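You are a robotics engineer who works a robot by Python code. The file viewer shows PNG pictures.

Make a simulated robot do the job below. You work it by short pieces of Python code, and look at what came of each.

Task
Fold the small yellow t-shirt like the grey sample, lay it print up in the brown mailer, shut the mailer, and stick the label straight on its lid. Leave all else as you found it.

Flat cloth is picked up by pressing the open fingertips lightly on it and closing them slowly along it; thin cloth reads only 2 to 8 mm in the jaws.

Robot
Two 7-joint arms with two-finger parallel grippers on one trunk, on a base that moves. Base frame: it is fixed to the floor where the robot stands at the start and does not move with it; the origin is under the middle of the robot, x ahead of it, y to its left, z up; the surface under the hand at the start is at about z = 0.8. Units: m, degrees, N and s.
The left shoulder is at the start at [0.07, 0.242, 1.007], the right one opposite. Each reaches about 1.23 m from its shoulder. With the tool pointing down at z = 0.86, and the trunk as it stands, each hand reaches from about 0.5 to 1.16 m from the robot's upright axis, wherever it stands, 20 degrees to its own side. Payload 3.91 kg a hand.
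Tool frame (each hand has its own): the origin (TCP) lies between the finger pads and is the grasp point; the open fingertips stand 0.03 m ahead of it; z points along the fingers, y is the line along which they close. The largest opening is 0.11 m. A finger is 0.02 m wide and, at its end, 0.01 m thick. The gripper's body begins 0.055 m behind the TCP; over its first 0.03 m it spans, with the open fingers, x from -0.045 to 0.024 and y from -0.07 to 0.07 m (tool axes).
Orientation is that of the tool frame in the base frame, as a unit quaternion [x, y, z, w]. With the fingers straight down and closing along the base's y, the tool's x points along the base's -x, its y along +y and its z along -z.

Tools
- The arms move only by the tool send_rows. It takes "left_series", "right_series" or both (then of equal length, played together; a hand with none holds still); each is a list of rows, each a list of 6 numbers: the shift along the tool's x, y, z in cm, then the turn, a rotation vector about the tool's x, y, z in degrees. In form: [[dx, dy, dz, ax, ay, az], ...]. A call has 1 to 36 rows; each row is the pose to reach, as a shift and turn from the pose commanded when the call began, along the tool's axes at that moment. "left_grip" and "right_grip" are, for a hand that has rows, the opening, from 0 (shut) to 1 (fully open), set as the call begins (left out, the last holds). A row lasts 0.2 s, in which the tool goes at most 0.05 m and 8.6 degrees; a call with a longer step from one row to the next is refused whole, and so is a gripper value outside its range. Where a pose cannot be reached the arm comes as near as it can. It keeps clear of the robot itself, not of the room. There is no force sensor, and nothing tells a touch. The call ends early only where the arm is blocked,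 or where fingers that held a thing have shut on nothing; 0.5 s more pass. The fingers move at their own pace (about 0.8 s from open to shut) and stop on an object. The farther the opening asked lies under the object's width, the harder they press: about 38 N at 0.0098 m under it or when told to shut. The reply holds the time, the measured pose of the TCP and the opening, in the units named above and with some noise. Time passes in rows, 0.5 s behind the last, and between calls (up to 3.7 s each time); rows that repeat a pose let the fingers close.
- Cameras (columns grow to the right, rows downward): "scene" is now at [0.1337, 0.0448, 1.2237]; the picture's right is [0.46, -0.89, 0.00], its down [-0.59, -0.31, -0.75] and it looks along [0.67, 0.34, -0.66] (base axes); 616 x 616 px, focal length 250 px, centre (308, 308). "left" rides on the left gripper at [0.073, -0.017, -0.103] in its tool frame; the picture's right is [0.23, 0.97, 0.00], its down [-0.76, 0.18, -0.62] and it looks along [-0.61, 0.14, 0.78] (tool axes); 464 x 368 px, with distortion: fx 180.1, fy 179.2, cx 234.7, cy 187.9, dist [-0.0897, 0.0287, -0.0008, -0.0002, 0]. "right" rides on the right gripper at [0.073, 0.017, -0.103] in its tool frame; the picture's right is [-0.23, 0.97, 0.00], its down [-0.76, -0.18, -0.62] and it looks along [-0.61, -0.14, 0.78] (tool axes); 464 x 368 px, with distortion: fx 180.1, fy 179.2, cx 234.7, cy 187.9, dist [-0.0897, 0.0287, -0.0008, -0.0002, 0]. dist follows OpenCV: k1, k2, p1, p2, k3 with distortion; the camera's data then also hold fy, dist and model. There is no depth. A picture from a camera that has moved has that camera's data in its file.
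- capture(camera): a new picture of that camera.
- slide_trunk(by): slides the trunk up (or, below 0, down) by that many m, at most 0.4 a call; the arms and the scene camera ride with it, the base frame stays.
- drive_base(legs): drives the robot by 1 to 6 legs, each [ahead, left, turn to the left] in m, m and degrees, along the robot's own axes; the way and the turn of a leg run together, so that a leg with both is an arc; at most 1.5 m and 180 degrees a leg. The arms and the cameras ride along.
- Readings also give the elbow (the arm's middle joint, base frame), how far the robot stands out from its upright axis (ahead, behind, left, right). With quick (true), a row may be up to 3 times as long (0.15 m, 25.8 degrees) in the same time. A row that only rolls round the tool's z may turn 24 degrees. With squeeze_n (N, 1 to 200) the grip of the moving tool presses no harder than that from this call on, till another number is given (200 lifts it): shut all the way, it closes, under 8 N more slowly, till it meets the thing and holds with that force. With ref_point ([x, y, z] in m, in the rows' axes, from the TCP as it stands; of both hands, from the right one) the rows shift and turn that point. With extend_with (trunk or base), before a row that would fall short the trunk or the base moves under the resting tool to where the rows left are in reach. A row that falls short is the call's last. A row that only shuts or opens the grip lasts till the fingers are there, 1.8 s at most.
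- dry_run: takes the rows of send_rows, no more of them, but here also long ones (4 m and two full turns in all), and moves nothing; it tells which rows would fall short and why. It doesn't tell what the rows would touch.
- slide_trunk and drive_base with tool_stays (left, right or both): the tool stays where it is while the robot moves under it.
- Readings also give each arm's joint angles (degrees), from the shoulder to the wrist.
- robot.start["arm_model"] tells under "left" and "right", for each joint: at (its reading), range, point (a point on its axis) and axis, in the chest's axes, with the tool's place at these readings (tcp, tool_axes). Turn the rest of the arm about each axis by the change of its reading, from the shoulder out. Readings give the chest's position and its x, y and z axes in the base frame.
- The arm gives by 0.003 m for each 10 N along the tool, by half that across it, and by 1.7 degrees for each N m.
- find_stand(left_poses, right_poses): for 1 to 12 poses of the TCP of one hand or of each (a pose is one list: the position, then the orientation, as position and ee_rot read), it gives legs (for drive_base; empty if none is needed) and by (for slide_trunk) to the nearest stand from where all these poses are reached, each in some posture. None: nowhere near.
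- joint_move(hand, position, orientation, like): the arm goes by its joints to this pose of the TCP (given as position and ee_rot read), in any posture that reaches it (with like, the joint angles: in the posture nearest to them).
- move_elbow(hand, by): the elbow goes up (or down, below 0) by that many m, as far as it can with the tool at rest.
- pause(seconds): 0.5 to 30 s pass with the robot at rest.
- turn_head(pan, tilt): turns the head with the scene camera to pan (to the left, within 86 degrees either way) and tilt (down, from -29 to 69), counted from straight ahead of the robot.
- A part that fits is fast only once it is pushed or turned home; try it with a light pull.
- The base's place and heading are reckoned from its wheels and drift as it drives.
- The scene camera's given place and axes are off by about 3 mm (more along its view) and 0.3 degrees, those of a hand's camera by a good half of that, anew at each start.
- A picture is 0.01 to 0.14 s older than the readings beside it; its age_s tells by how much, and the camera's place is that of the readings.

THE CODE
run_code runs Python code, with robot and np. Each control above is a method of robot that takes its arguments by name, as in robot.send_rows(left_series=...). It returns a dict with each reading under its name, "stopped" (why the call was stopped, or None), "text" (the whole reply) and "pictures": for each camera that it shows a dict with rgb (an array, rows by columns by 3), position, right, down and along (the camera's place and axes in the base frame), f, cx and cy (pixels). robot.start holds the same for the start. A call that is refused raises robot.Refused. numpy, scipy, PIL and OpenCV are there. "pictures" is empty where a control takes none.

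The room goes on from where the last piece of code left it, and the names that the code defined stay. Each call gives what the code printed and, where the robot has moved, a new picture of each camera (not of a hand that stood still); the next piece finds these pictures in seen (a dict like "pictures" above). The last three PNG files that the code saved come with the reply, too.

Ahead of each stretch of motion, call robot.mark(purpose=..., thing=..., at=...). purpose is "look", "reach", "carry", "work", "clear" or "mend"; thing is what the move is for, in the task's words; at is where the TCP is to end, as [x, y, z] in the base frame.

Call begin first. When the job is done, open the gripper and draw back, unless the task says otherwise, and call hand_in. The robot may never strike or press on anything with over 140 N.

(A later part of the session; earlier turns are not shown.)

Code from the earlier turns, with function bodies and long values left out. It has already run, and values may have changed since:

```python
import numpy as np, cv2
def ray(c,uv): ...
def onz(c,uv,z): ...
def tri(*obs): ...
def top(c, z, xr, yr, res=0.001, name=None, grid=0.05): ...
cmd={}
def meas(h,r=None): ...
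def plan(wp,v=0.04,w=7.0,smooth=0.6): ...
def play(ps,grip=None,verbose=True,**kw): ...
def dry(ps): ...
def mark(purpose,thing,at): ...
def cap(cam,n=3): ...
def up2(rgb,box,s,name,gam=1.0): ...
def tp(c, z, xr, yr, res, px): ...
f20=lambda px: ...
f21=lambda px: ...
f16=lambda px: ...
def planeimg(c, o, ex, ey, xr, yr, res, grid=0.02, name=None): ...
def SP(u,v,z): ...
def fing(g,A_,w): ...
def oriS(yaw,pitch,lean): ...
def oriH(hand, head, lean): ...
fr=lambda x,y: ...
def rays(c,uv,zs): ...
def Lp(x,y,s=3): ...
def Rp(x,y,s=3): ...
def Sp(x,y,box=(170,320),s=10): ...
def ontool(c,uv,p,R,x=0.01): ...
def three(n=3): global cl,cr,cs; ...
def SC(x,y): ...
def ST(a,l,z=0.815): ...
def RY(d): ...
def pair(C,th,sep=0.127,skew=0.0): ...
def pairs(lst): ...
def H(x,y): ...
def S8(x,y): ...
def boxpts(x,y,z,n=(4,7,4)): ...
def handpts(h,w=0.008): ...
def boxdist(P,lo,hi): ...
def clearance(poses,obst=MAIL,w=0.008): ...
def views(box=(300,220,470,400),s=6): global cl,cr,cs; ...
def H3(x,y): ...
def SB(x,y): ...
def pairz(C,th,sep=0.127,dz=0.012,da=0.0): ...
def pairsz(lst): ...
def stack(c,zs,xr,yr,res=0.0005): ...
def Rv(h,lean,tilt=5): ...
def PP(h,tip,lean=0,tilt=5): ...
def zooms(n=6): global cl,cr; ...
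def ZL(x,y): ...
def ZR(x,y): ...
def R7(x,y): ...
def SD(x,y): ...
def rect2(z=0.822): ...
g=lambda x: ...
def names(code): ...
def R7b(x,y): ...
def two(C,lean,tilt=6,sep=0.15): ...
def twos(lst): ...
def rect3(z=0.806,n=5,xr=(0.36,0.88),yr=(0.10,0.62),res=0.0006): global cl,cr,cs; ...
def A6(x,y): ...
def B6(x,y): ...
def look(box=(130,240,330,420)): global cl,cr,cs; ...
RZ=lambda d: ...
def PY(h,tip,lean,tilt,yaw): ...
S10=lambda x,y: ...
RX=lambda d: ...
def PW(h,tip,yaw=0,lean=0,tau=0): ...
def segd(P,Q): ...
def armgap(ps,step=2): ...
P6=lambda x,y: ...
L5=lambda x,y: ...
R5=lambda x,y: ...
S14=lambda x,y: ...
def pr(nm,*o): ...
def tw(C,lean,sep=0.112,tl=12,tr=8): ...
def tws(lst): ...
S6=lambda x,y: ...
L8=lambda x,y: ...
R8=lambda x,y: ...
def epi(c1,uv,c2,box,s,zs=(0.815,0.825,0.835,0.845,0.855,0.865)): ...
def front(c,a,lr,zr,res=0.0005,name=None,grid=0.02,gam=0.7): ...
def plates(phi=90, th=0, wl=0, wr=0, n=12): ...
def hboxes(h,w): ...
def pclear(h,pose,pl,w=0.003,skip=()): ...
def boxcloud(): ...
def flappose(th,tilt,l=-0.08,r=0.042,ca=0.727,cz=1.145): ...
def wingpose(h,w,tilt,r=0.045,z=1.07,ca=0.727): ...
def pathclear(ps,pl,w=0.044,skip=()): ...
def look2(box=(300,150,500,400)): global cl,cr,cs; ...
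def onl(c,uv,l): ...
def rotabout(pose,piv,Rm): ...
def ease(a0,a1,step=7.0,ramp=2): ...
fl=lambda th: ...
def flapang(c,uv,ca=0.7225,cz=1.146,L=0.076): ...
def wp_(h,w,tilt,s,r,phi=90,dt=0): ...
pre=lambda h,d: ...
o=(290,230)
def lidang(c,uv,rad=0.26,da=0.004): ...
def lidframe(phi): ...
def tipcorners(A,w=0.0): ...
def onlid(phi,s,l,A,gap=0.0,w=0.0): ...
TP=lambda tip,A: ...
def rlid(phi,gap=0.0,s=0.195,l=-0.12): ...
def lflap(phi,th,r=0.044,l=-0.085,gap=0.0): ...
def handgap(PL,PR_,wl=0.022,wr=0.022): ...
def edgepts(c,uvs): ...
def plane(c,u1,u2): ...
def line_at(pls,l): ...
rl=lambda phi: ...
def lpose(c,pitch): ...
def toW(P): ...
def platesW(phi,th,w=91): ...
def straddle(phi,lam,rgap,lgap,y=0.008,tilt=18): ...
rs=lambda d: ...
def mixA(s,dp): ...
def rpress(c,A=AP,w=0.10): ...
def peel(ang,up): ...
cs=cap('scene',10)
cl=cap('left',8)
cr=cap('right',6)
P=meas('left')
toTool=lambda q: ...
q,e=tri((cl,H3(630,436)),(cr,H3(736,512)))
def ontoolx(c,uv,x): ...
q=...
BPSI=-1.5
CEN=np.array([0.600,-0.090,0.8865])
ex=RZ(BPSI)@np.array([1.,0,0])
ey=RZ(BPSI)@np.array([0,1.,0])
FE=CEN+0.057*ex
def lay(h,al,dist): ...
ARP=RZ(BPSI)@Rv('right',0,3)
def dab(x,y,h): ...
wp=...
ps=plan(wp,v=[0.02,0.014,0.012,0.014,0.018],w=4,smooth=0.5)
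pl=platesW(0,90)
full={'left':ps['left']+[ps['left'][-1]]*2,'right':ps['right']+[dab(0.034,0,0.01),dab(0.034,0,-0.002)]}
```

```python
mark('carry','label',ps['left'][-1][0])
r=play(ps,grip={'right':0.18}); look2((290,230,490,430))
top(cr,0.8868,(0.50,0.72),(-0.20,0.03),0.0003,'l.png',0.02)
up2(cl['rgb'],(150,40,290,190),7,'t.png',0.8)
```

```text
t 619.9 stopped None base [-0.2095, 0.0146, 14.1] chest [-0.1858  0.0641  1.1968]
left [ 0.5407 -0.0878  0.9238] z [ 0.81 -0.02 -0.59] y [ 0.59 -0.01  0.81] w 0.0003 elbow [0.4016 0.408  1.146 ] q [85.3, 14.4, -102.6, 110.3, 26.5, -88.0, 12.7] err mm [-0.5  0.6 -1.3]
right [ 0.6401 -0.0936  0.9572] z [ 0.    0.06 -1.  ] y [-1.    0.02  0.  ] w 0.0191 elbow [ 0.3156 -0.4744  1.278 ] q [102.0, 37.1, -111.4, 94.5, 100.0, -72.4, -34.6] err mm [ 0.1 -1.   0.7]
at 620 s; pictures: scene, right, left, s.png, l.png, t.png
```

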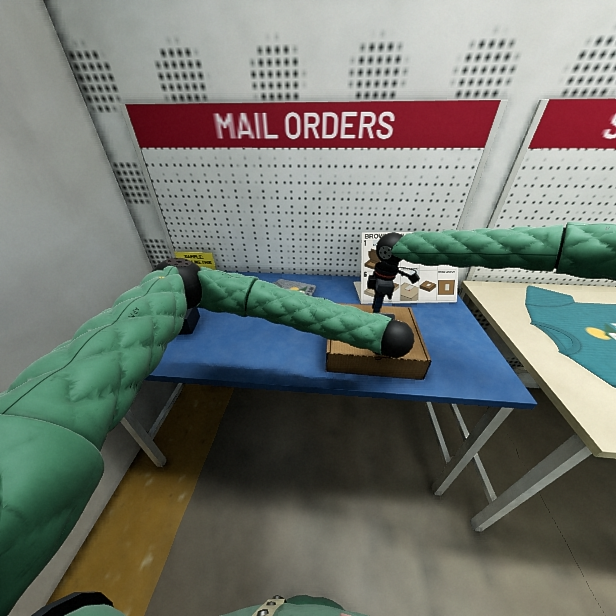

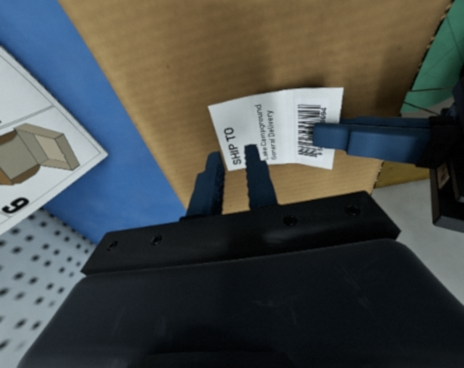

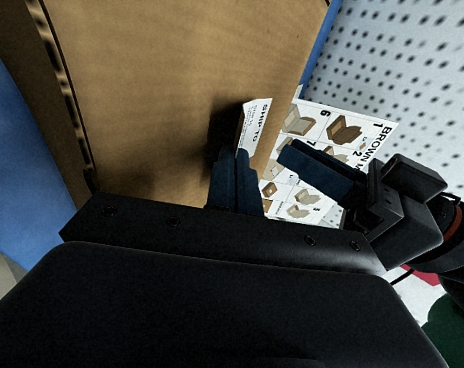

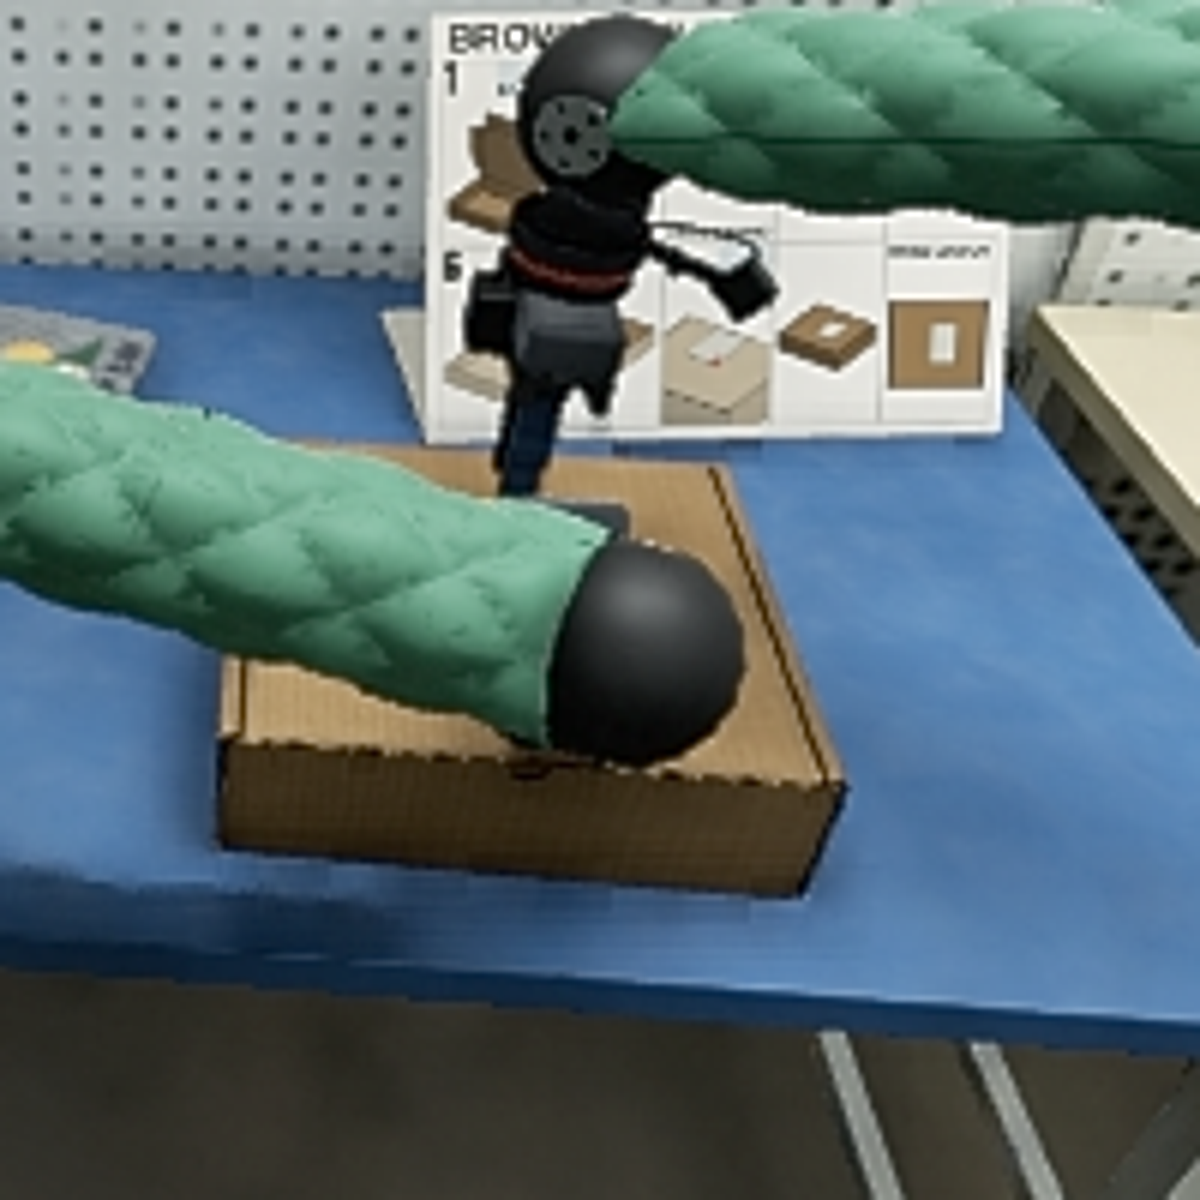

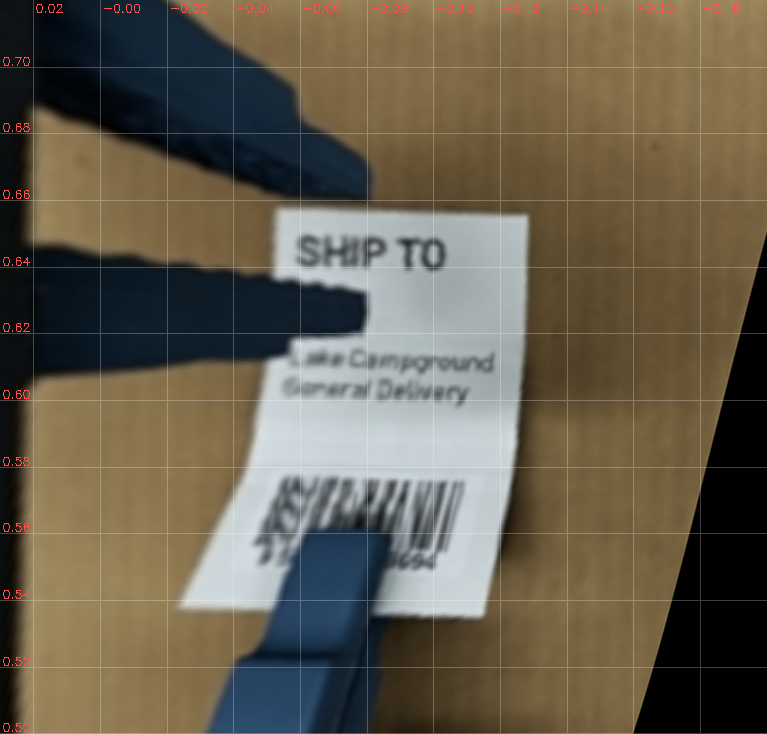

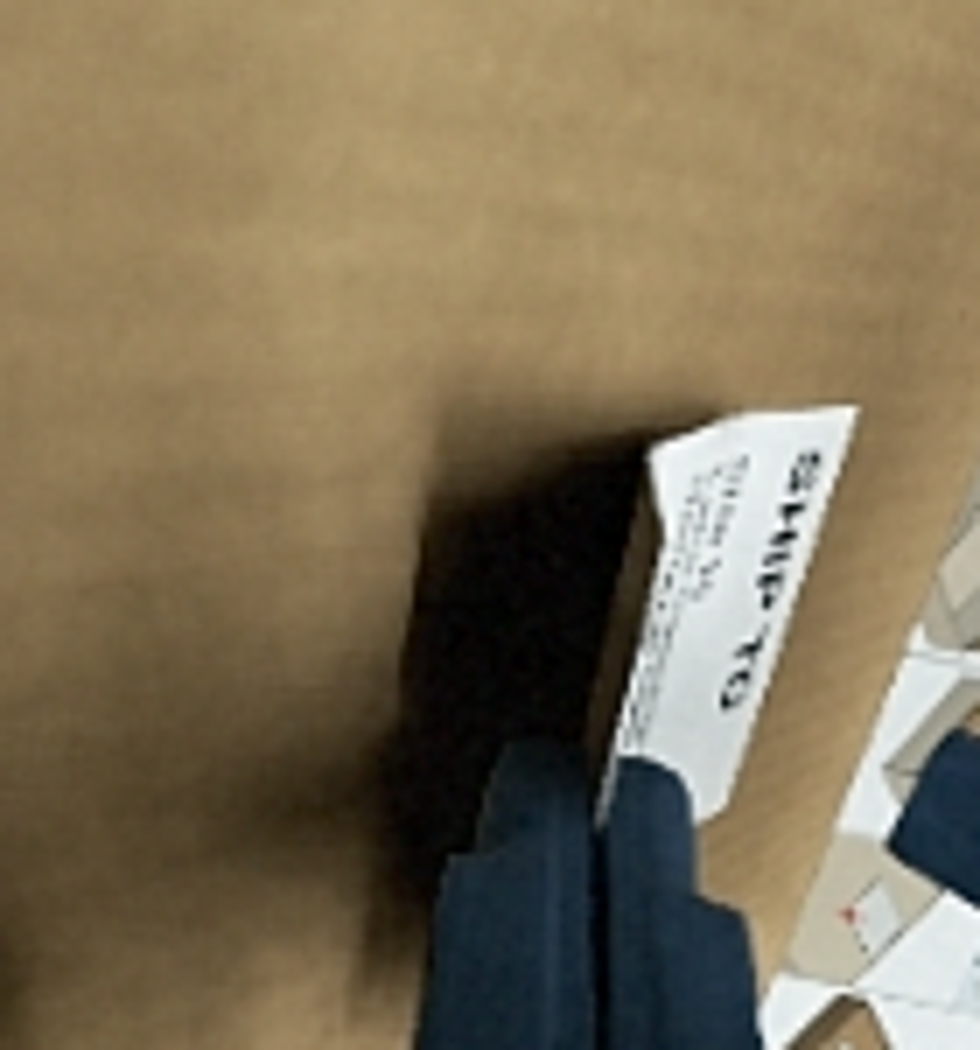

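```python
mark('work','label',dab(0.037,0,-0.0025)[0])
r=play({'right':[dab(0.039,0,0.028),dab(0.038,0,0.014),dab(0.037,0,0.005),dab(0.037,0,0.0),dab(0.037,0,-0.0028)]})
p0,A0=cmd['left']
bk=-(A0[:,2]*0.5+ex*0.55); bk/=np.linalg.norm(bk); print(bk)
mark('clear','label',p0+0.05*bk)
r=play({'left':[(p0,A0)]+[(p0+d*bk,A0) for d in (0.002,0.008,0.018,0.03,0.042,0.05)]},grip={'left':0.13})
look2((290,230,490,430))
top(cr,0.8868,(0.50,0.72),(-0.20,0.03),0.0003,'r.png',0.02)
```

```text
t 621.4 stopped None base [-0.2095, 0.0145, 14.0] chest [-0.1862  0.0643  1.1969]
left [ 0.5408 -0.0879  0.9242] z [ 0.81 -0.02 -0.59] y [ 0.59 -0.02  0.81] w 0.0003 elbow [0.4014 0.407  1.146 ] q [85.4, 14.3, -102.6, 110.2, 26.6, -88.1, 12.6] err mm [-0.5  0.5 -0.9]
right [ 0.6371 -0.0936  0.9161] z [ 0.    0.06 -1.  ] y [-1.    0.02  0.  ] w 0.0191 elbow [ 0.3202 -0.4725  1.26  ] q [99.8, 36.7, -112.8, 94.3, 98.2, -69.8, -34.2] err mm [ 0.1 -1.1  2.4]
[-0.95539585  0.02501792  0.29426668]
t 623.6 stopped None base [-0.2095, 0.0146, 14.1] chest [-0.1866  0.0642  1.1965]
left [ 0.4929 -0.0865  0.9388] z [ 0.81 -0.02 -0.59] y [ 0.59 -0.02  0.81] w 0.0142 elbow [0.4021 0.4058 1.15  ] q [85.8, 14.2, -102.2, 115.8, 27.3, -93.3, 14.8] err mm [-0.6  0.7 -1. ]
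right [ 0.6371 -0.0936  0.916 ] z [ 0.    0.06 -1.  ] y [-1.    0.02  0.  ] w 0.0191 elbow [ 0.3204 -0.4715  1.26  ] q [99.7, 36.7, -112.8, 94.3, 98.2, -69.8, -34.2] err mm [ 0.1 -1.1  2.3]
at 624 s; pictures: scene, right, left, l.png, s.png, r.png
```

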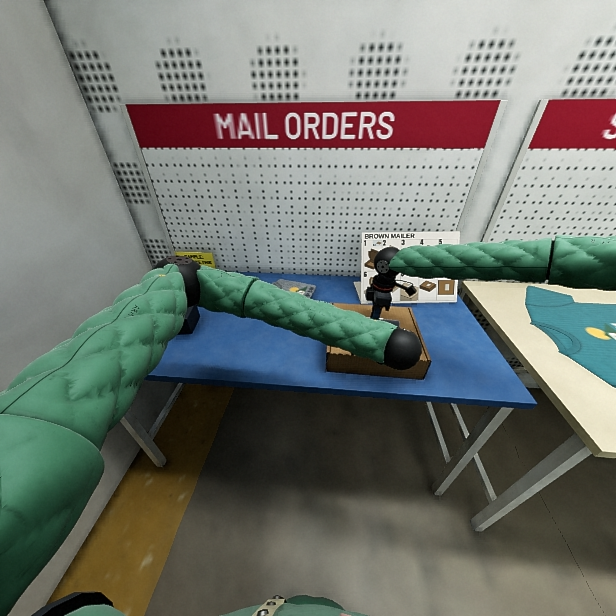

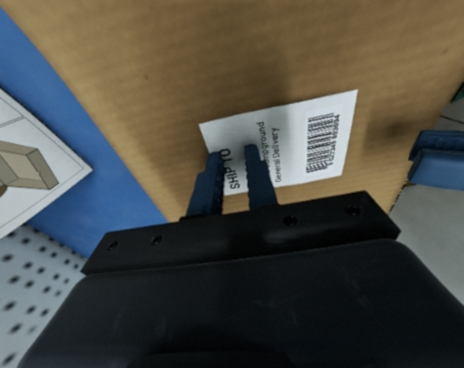

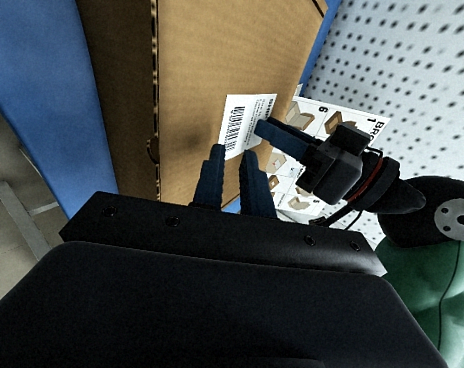

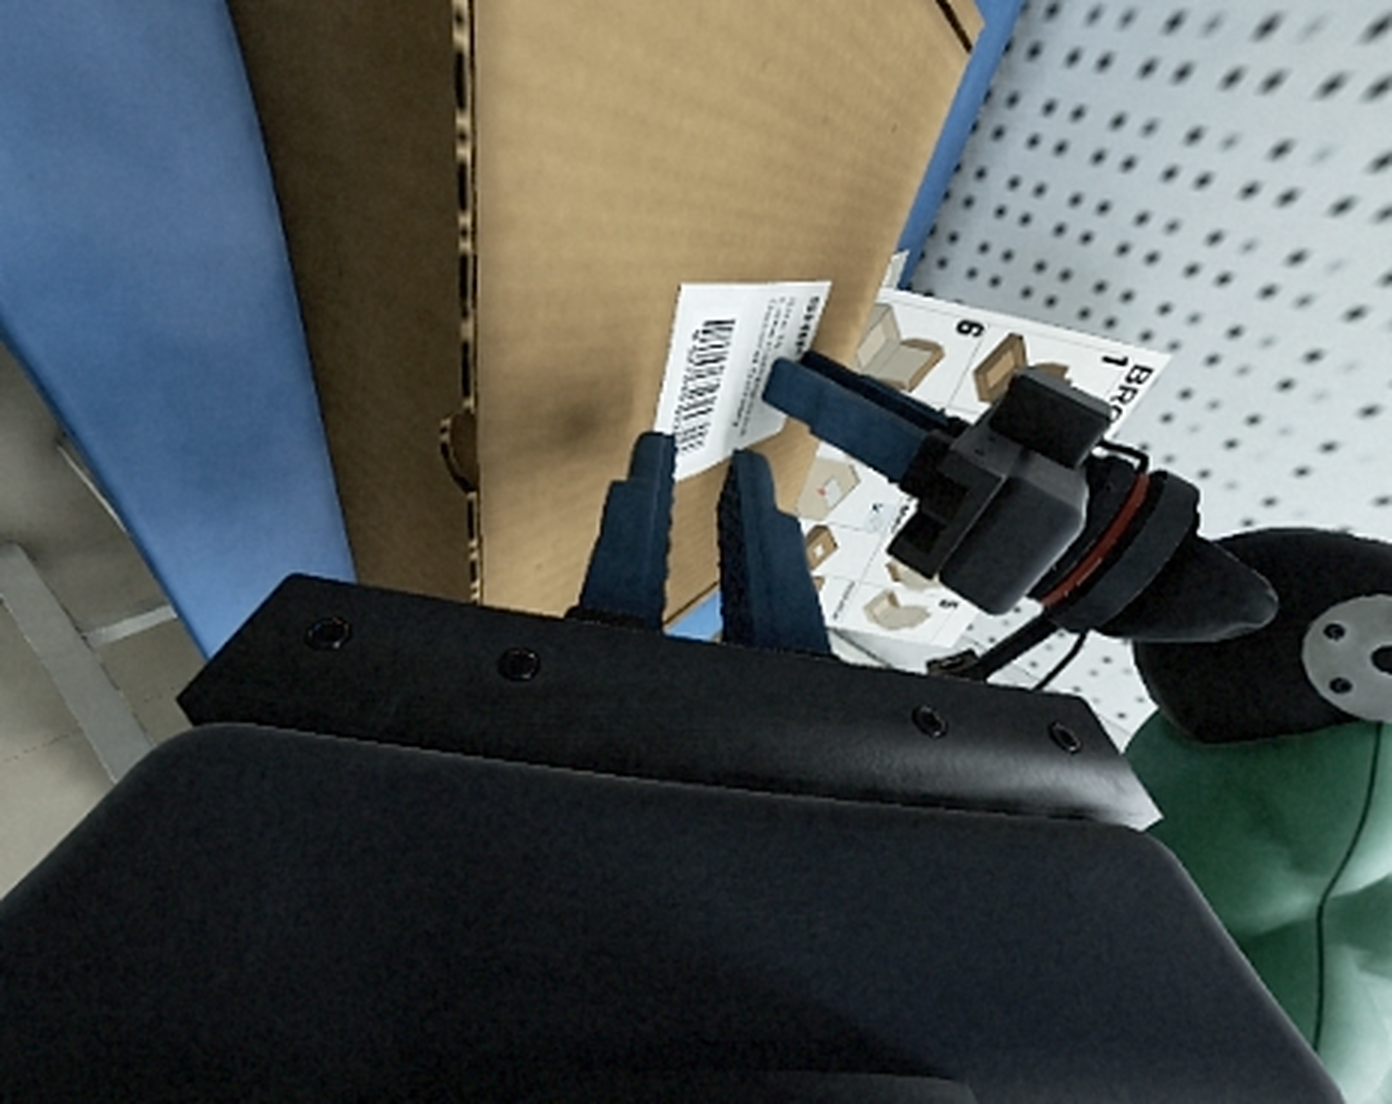

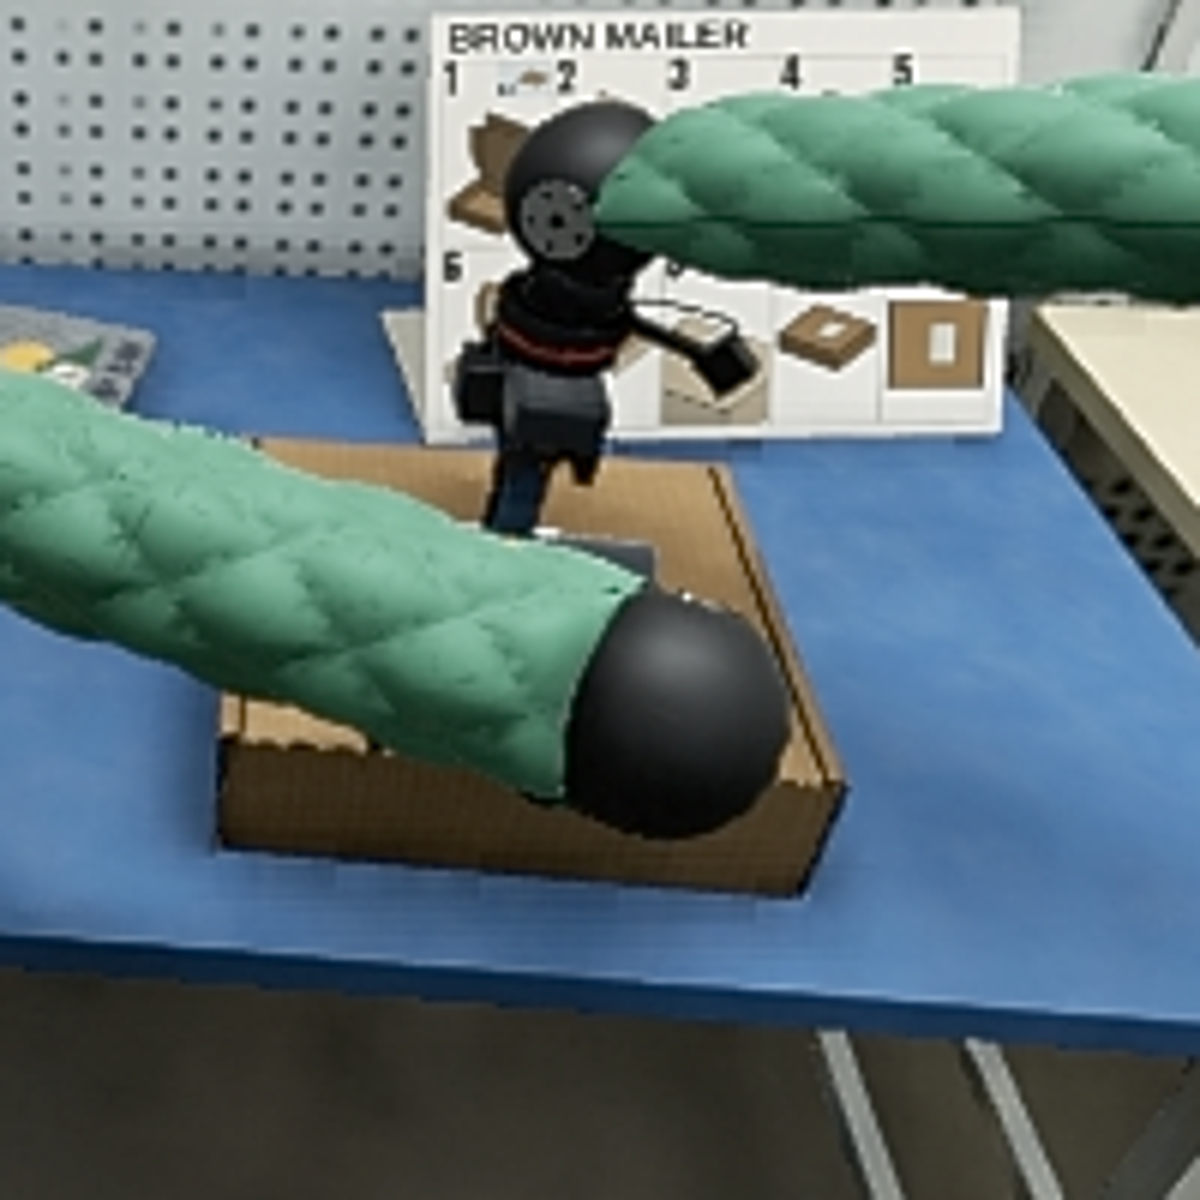

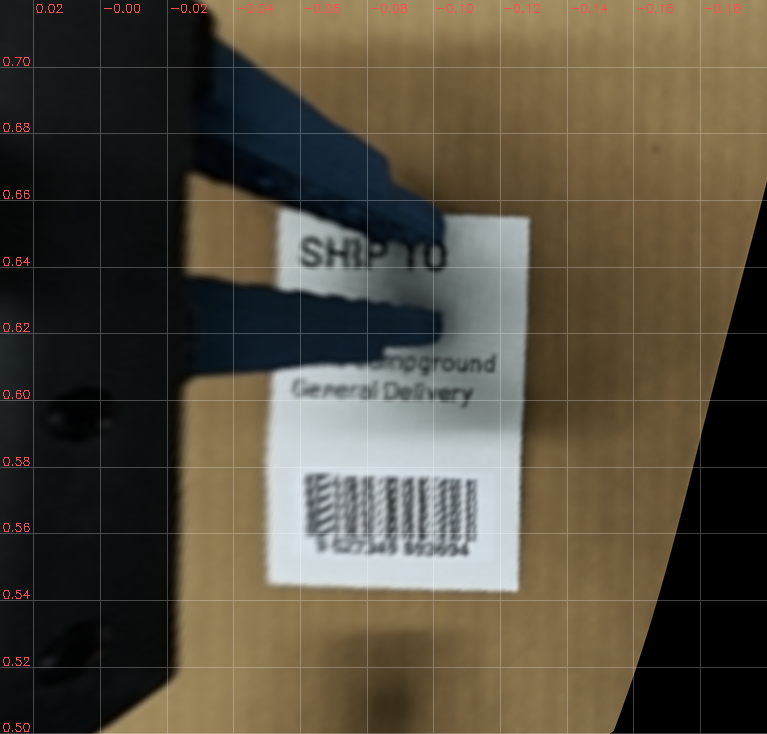

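```python
ARP=RZ(BPSI)@Rv('right',0,0.5)
rows=[dab(0.037,0,-0.0052),dab(0.037,0,-0.0052)]
for x0,x1,dz in ((0.037,0.0,-0.0058),(0.0,-0.037,-0.0065)):
    rows+=[dab(x0,0,0.002),dab(x0*0.8+x1*0.2,0,0.011),dab(x0*0.3+x1*0.7,0,0.012),dab(x1,0,0.005),dab(x1,0,-0.001),dab(x1,0,dz),dab(x1,0,dz)]
p0,A0=cmd['left']
psl=plan({'left':[TP((0.52,-0.02,0.965),oriH('left',-5,54)),TP((0.55,0.13,1.0),oriH('left',-10,50)),TP((0.575,0.26,1.02),oriH('left',-14,45))]},v=0.038,w=6,smooth=0.7)['left']
n=max(len(psl),len(rows)); ps={'left':psl+[psl[-1]]*(n-len(psl)),'right':rows+[rows[-1]]*(n-len(rows))}
print(len(psl),len(rows),[handgap(a_,b_,0.05,0.02)[0] for a_,b_ in zip(ps['left'],ps['right'])])
pl=platesW(0,90); print([pclear('left',P,{'lid':pl['lid']},0.04)['lid'][0] for P in psl[:5]])
r=dry(ps)
if 'every row' in r['text']:
    mark('work','label',rows[-1][0])
    r=play(ps); look2((290,230,490,430))
```

```text
13 16 [0.031, 0.028, 0.028, 0.035, 0.063, 0.076, 0.103, 0.133, 0.165, 0.198, 0.229, 0.252, 0.26, 0.26, 0.26, 0.26]
[0.016, 0.029, 0.045, 0.058, 0.067]
dry: 16 rows; every row is in reach
t 627.6 stopped None base [-0.2095, 0.0146, 14.1] chest [-0.1877  0.0675  1.1961]
left [0.5544 0.2644 1.0407] z [ 0.68 -0.17 -0.71] y [ 0.69 -0.17  0.71] w 0.0142 elbow [0.1943 0.742  1.239 ] q [98.8, 57.0, -102.2, 125.6, 49.4, -60.3, -22.1] err mm [ 0.  -0.7 -0.5]
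right [ 0.5637 -0.0883  0.9129] z [ 0.01  0.01 -1.  ] y [-1.    0.02 -0.01] w 0.0191 elbow [ 0.3035 -0.4941  1.272 ] q [101.9, 39.5, -115.2, 105.1, 94.1, -69.8, -25.7] err mm [0.7 1.  2.9]
at 628 s; pictures: scene, right, left, l.png, r.png, s.png
```

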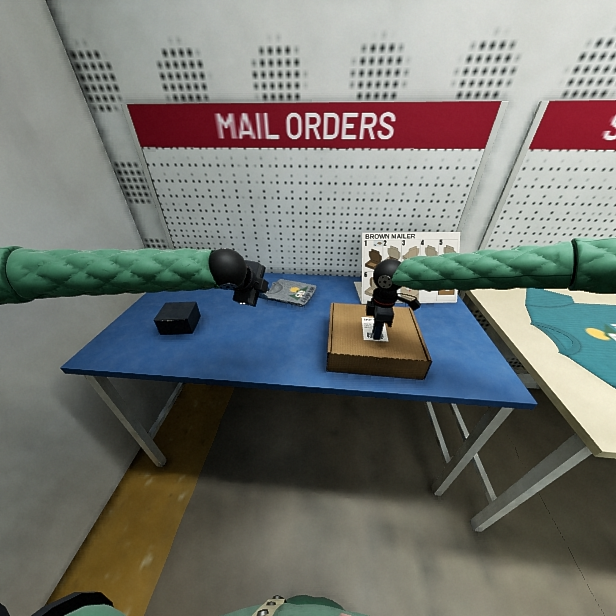

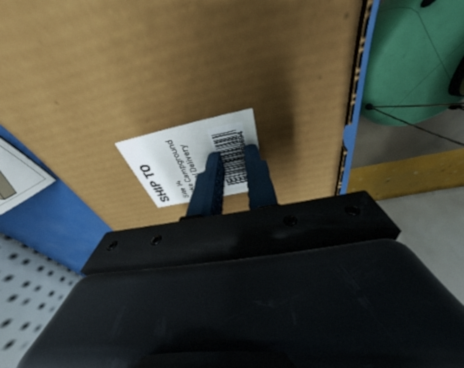

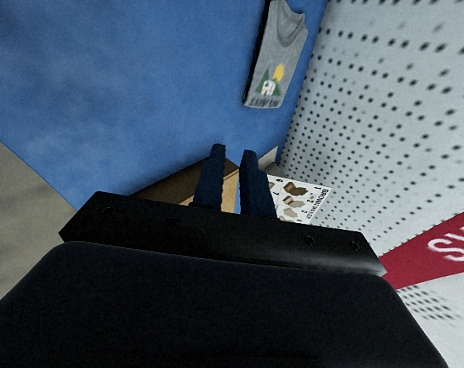

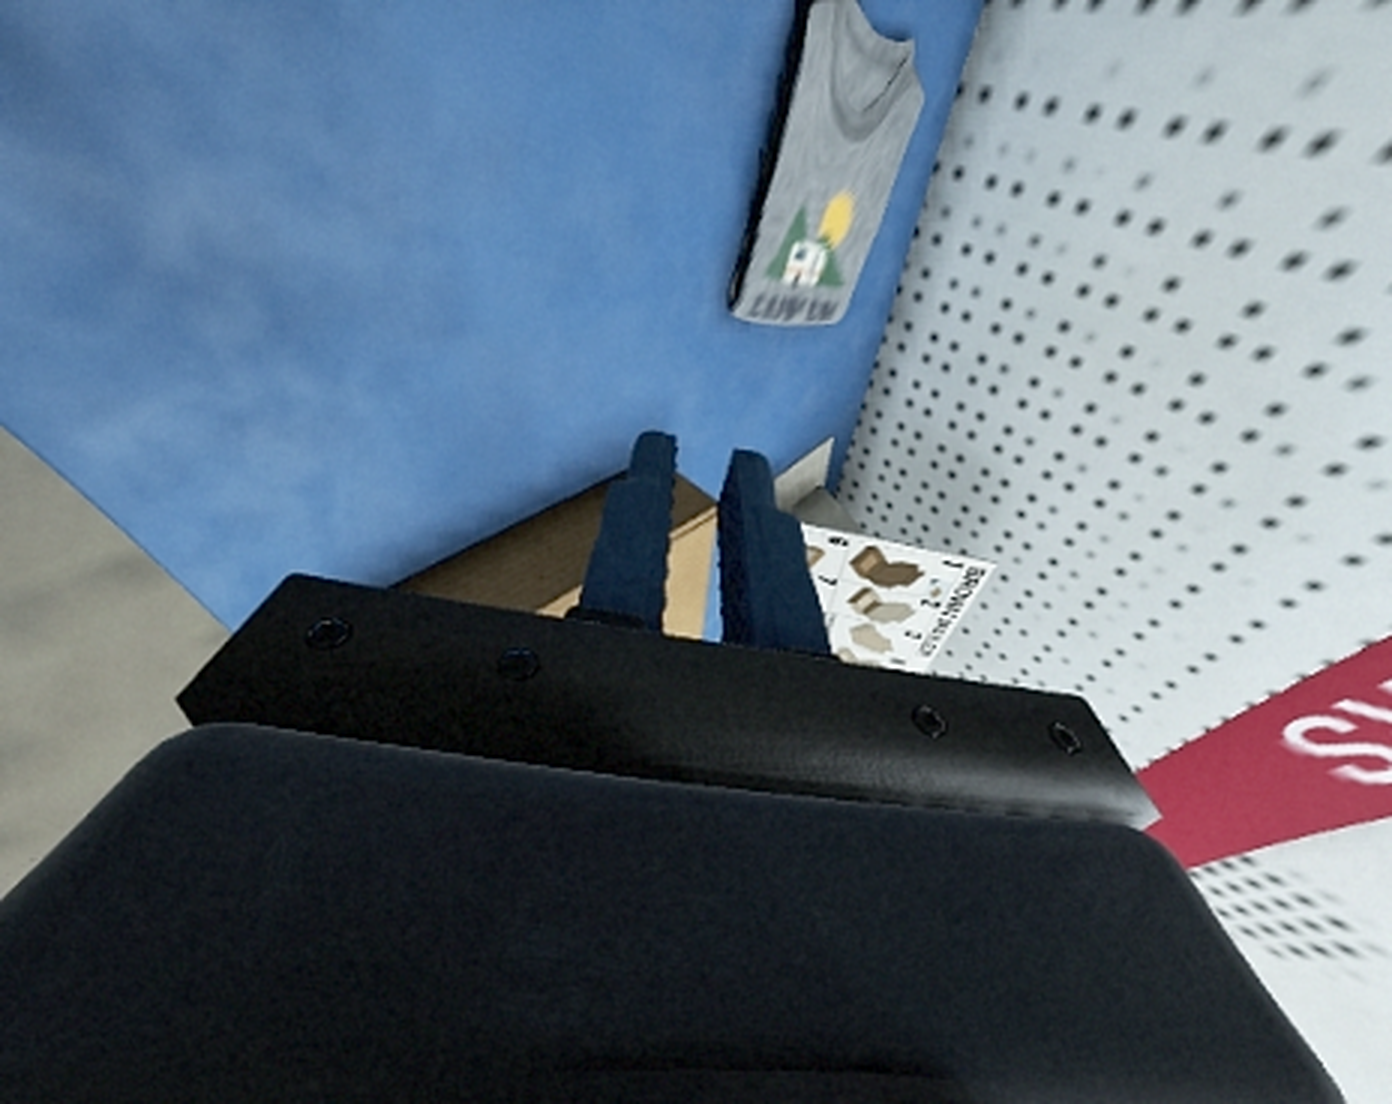

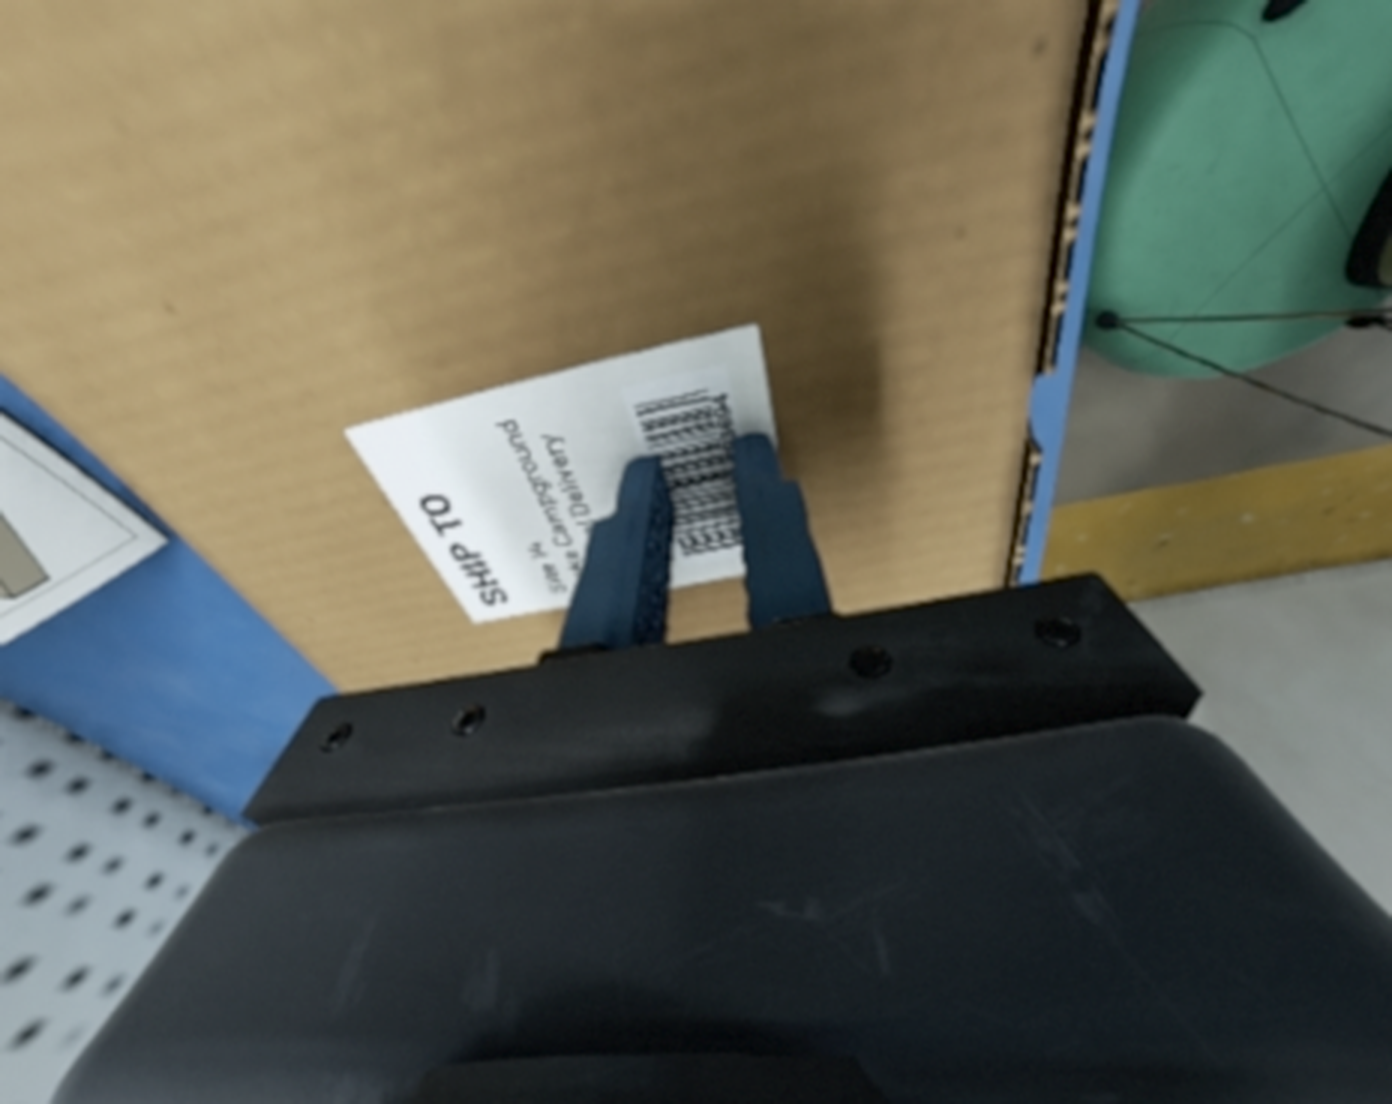

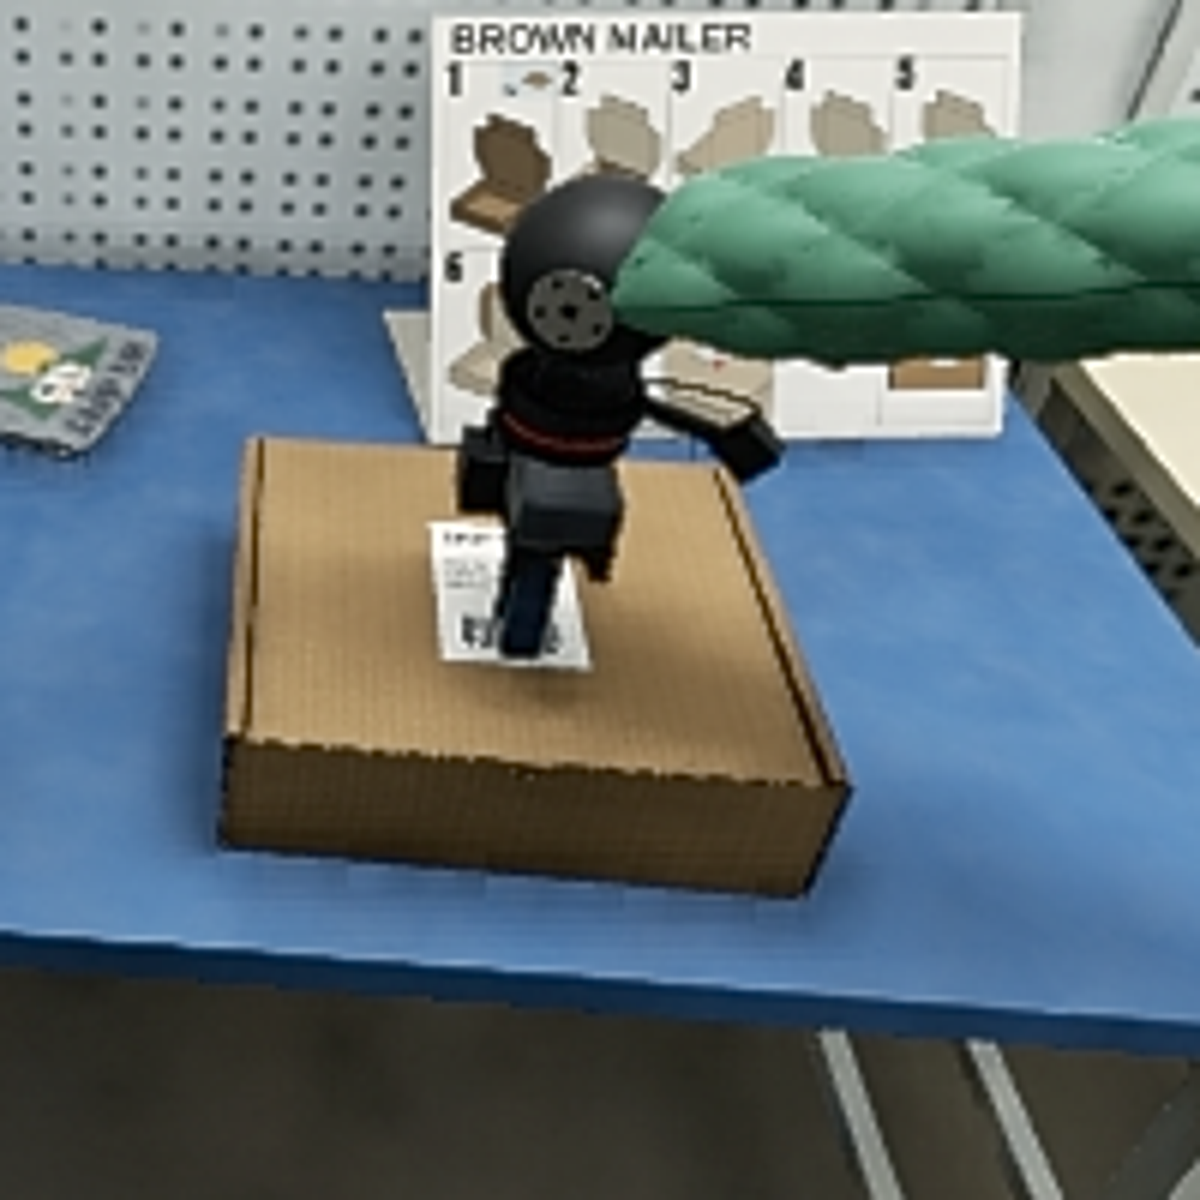

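```python
ARP=RZ(BPSI)@Rv('right',0.9,0.5)
mark('work','label',dab(0,-0.026,-0.006)[0])
r=play({'right':[dab(-0.036,0.001,0.003),dab(-0.028,0.006,0.016)]},verbose=False)
rows=[dab(-0.014,0.016,0.02),dab(-0.003,0.024,0.018),dab(0,0.026,0.011),dab(0,0.026,0.003),dab(0,0.026,-0.003),dab(0,0.026,-0.007),dab(0,0.026,-0.007),
      dab(0,0.026,0.001),dab(0,0.016,0.011),dab(0,-0.012,0.012),dab(0,-0.026,0.004),dab(0,-0.026,-0.003),dab(0,-0.026,-0.007),dab(0,-0.026,-0.007)]
r=play({'right':rows},grip={'right':0.078/0.11}); look2((290,230,490,430))
```

```text
t 632.0 stopped None base [-0.2095, 0.0146, 14.0] chest [-0.1883  0.0677  1.1965]
left [0.5539 0.2647 1.0412] z [ 0.69 -0.17 -0.71] y [ 0.69 -0.17  0.71] w 0.0142 elbow [0.1933 0.7423 1.239 ] q [98.8, 57.0, -102.2, 125.7, 49.4, -60.3, -22.0] err mm [-0.5 -0.5 -0. ]
right [ 0.5988 -0.117   0.9133] z [ 0.02  0.01 -1.  ] y [-1.    0.02 -0.02] w 0.0779 elbow [ 0.2998 -0.5004  1.267 ] q [101.2, 40.2, -114.8, 100.6, 94.5, -70.1, -30.8] err mm [-0.1 -0.8  3.8]
at 632 s; pictures: scene, right, l.png, r.png, s.png
```

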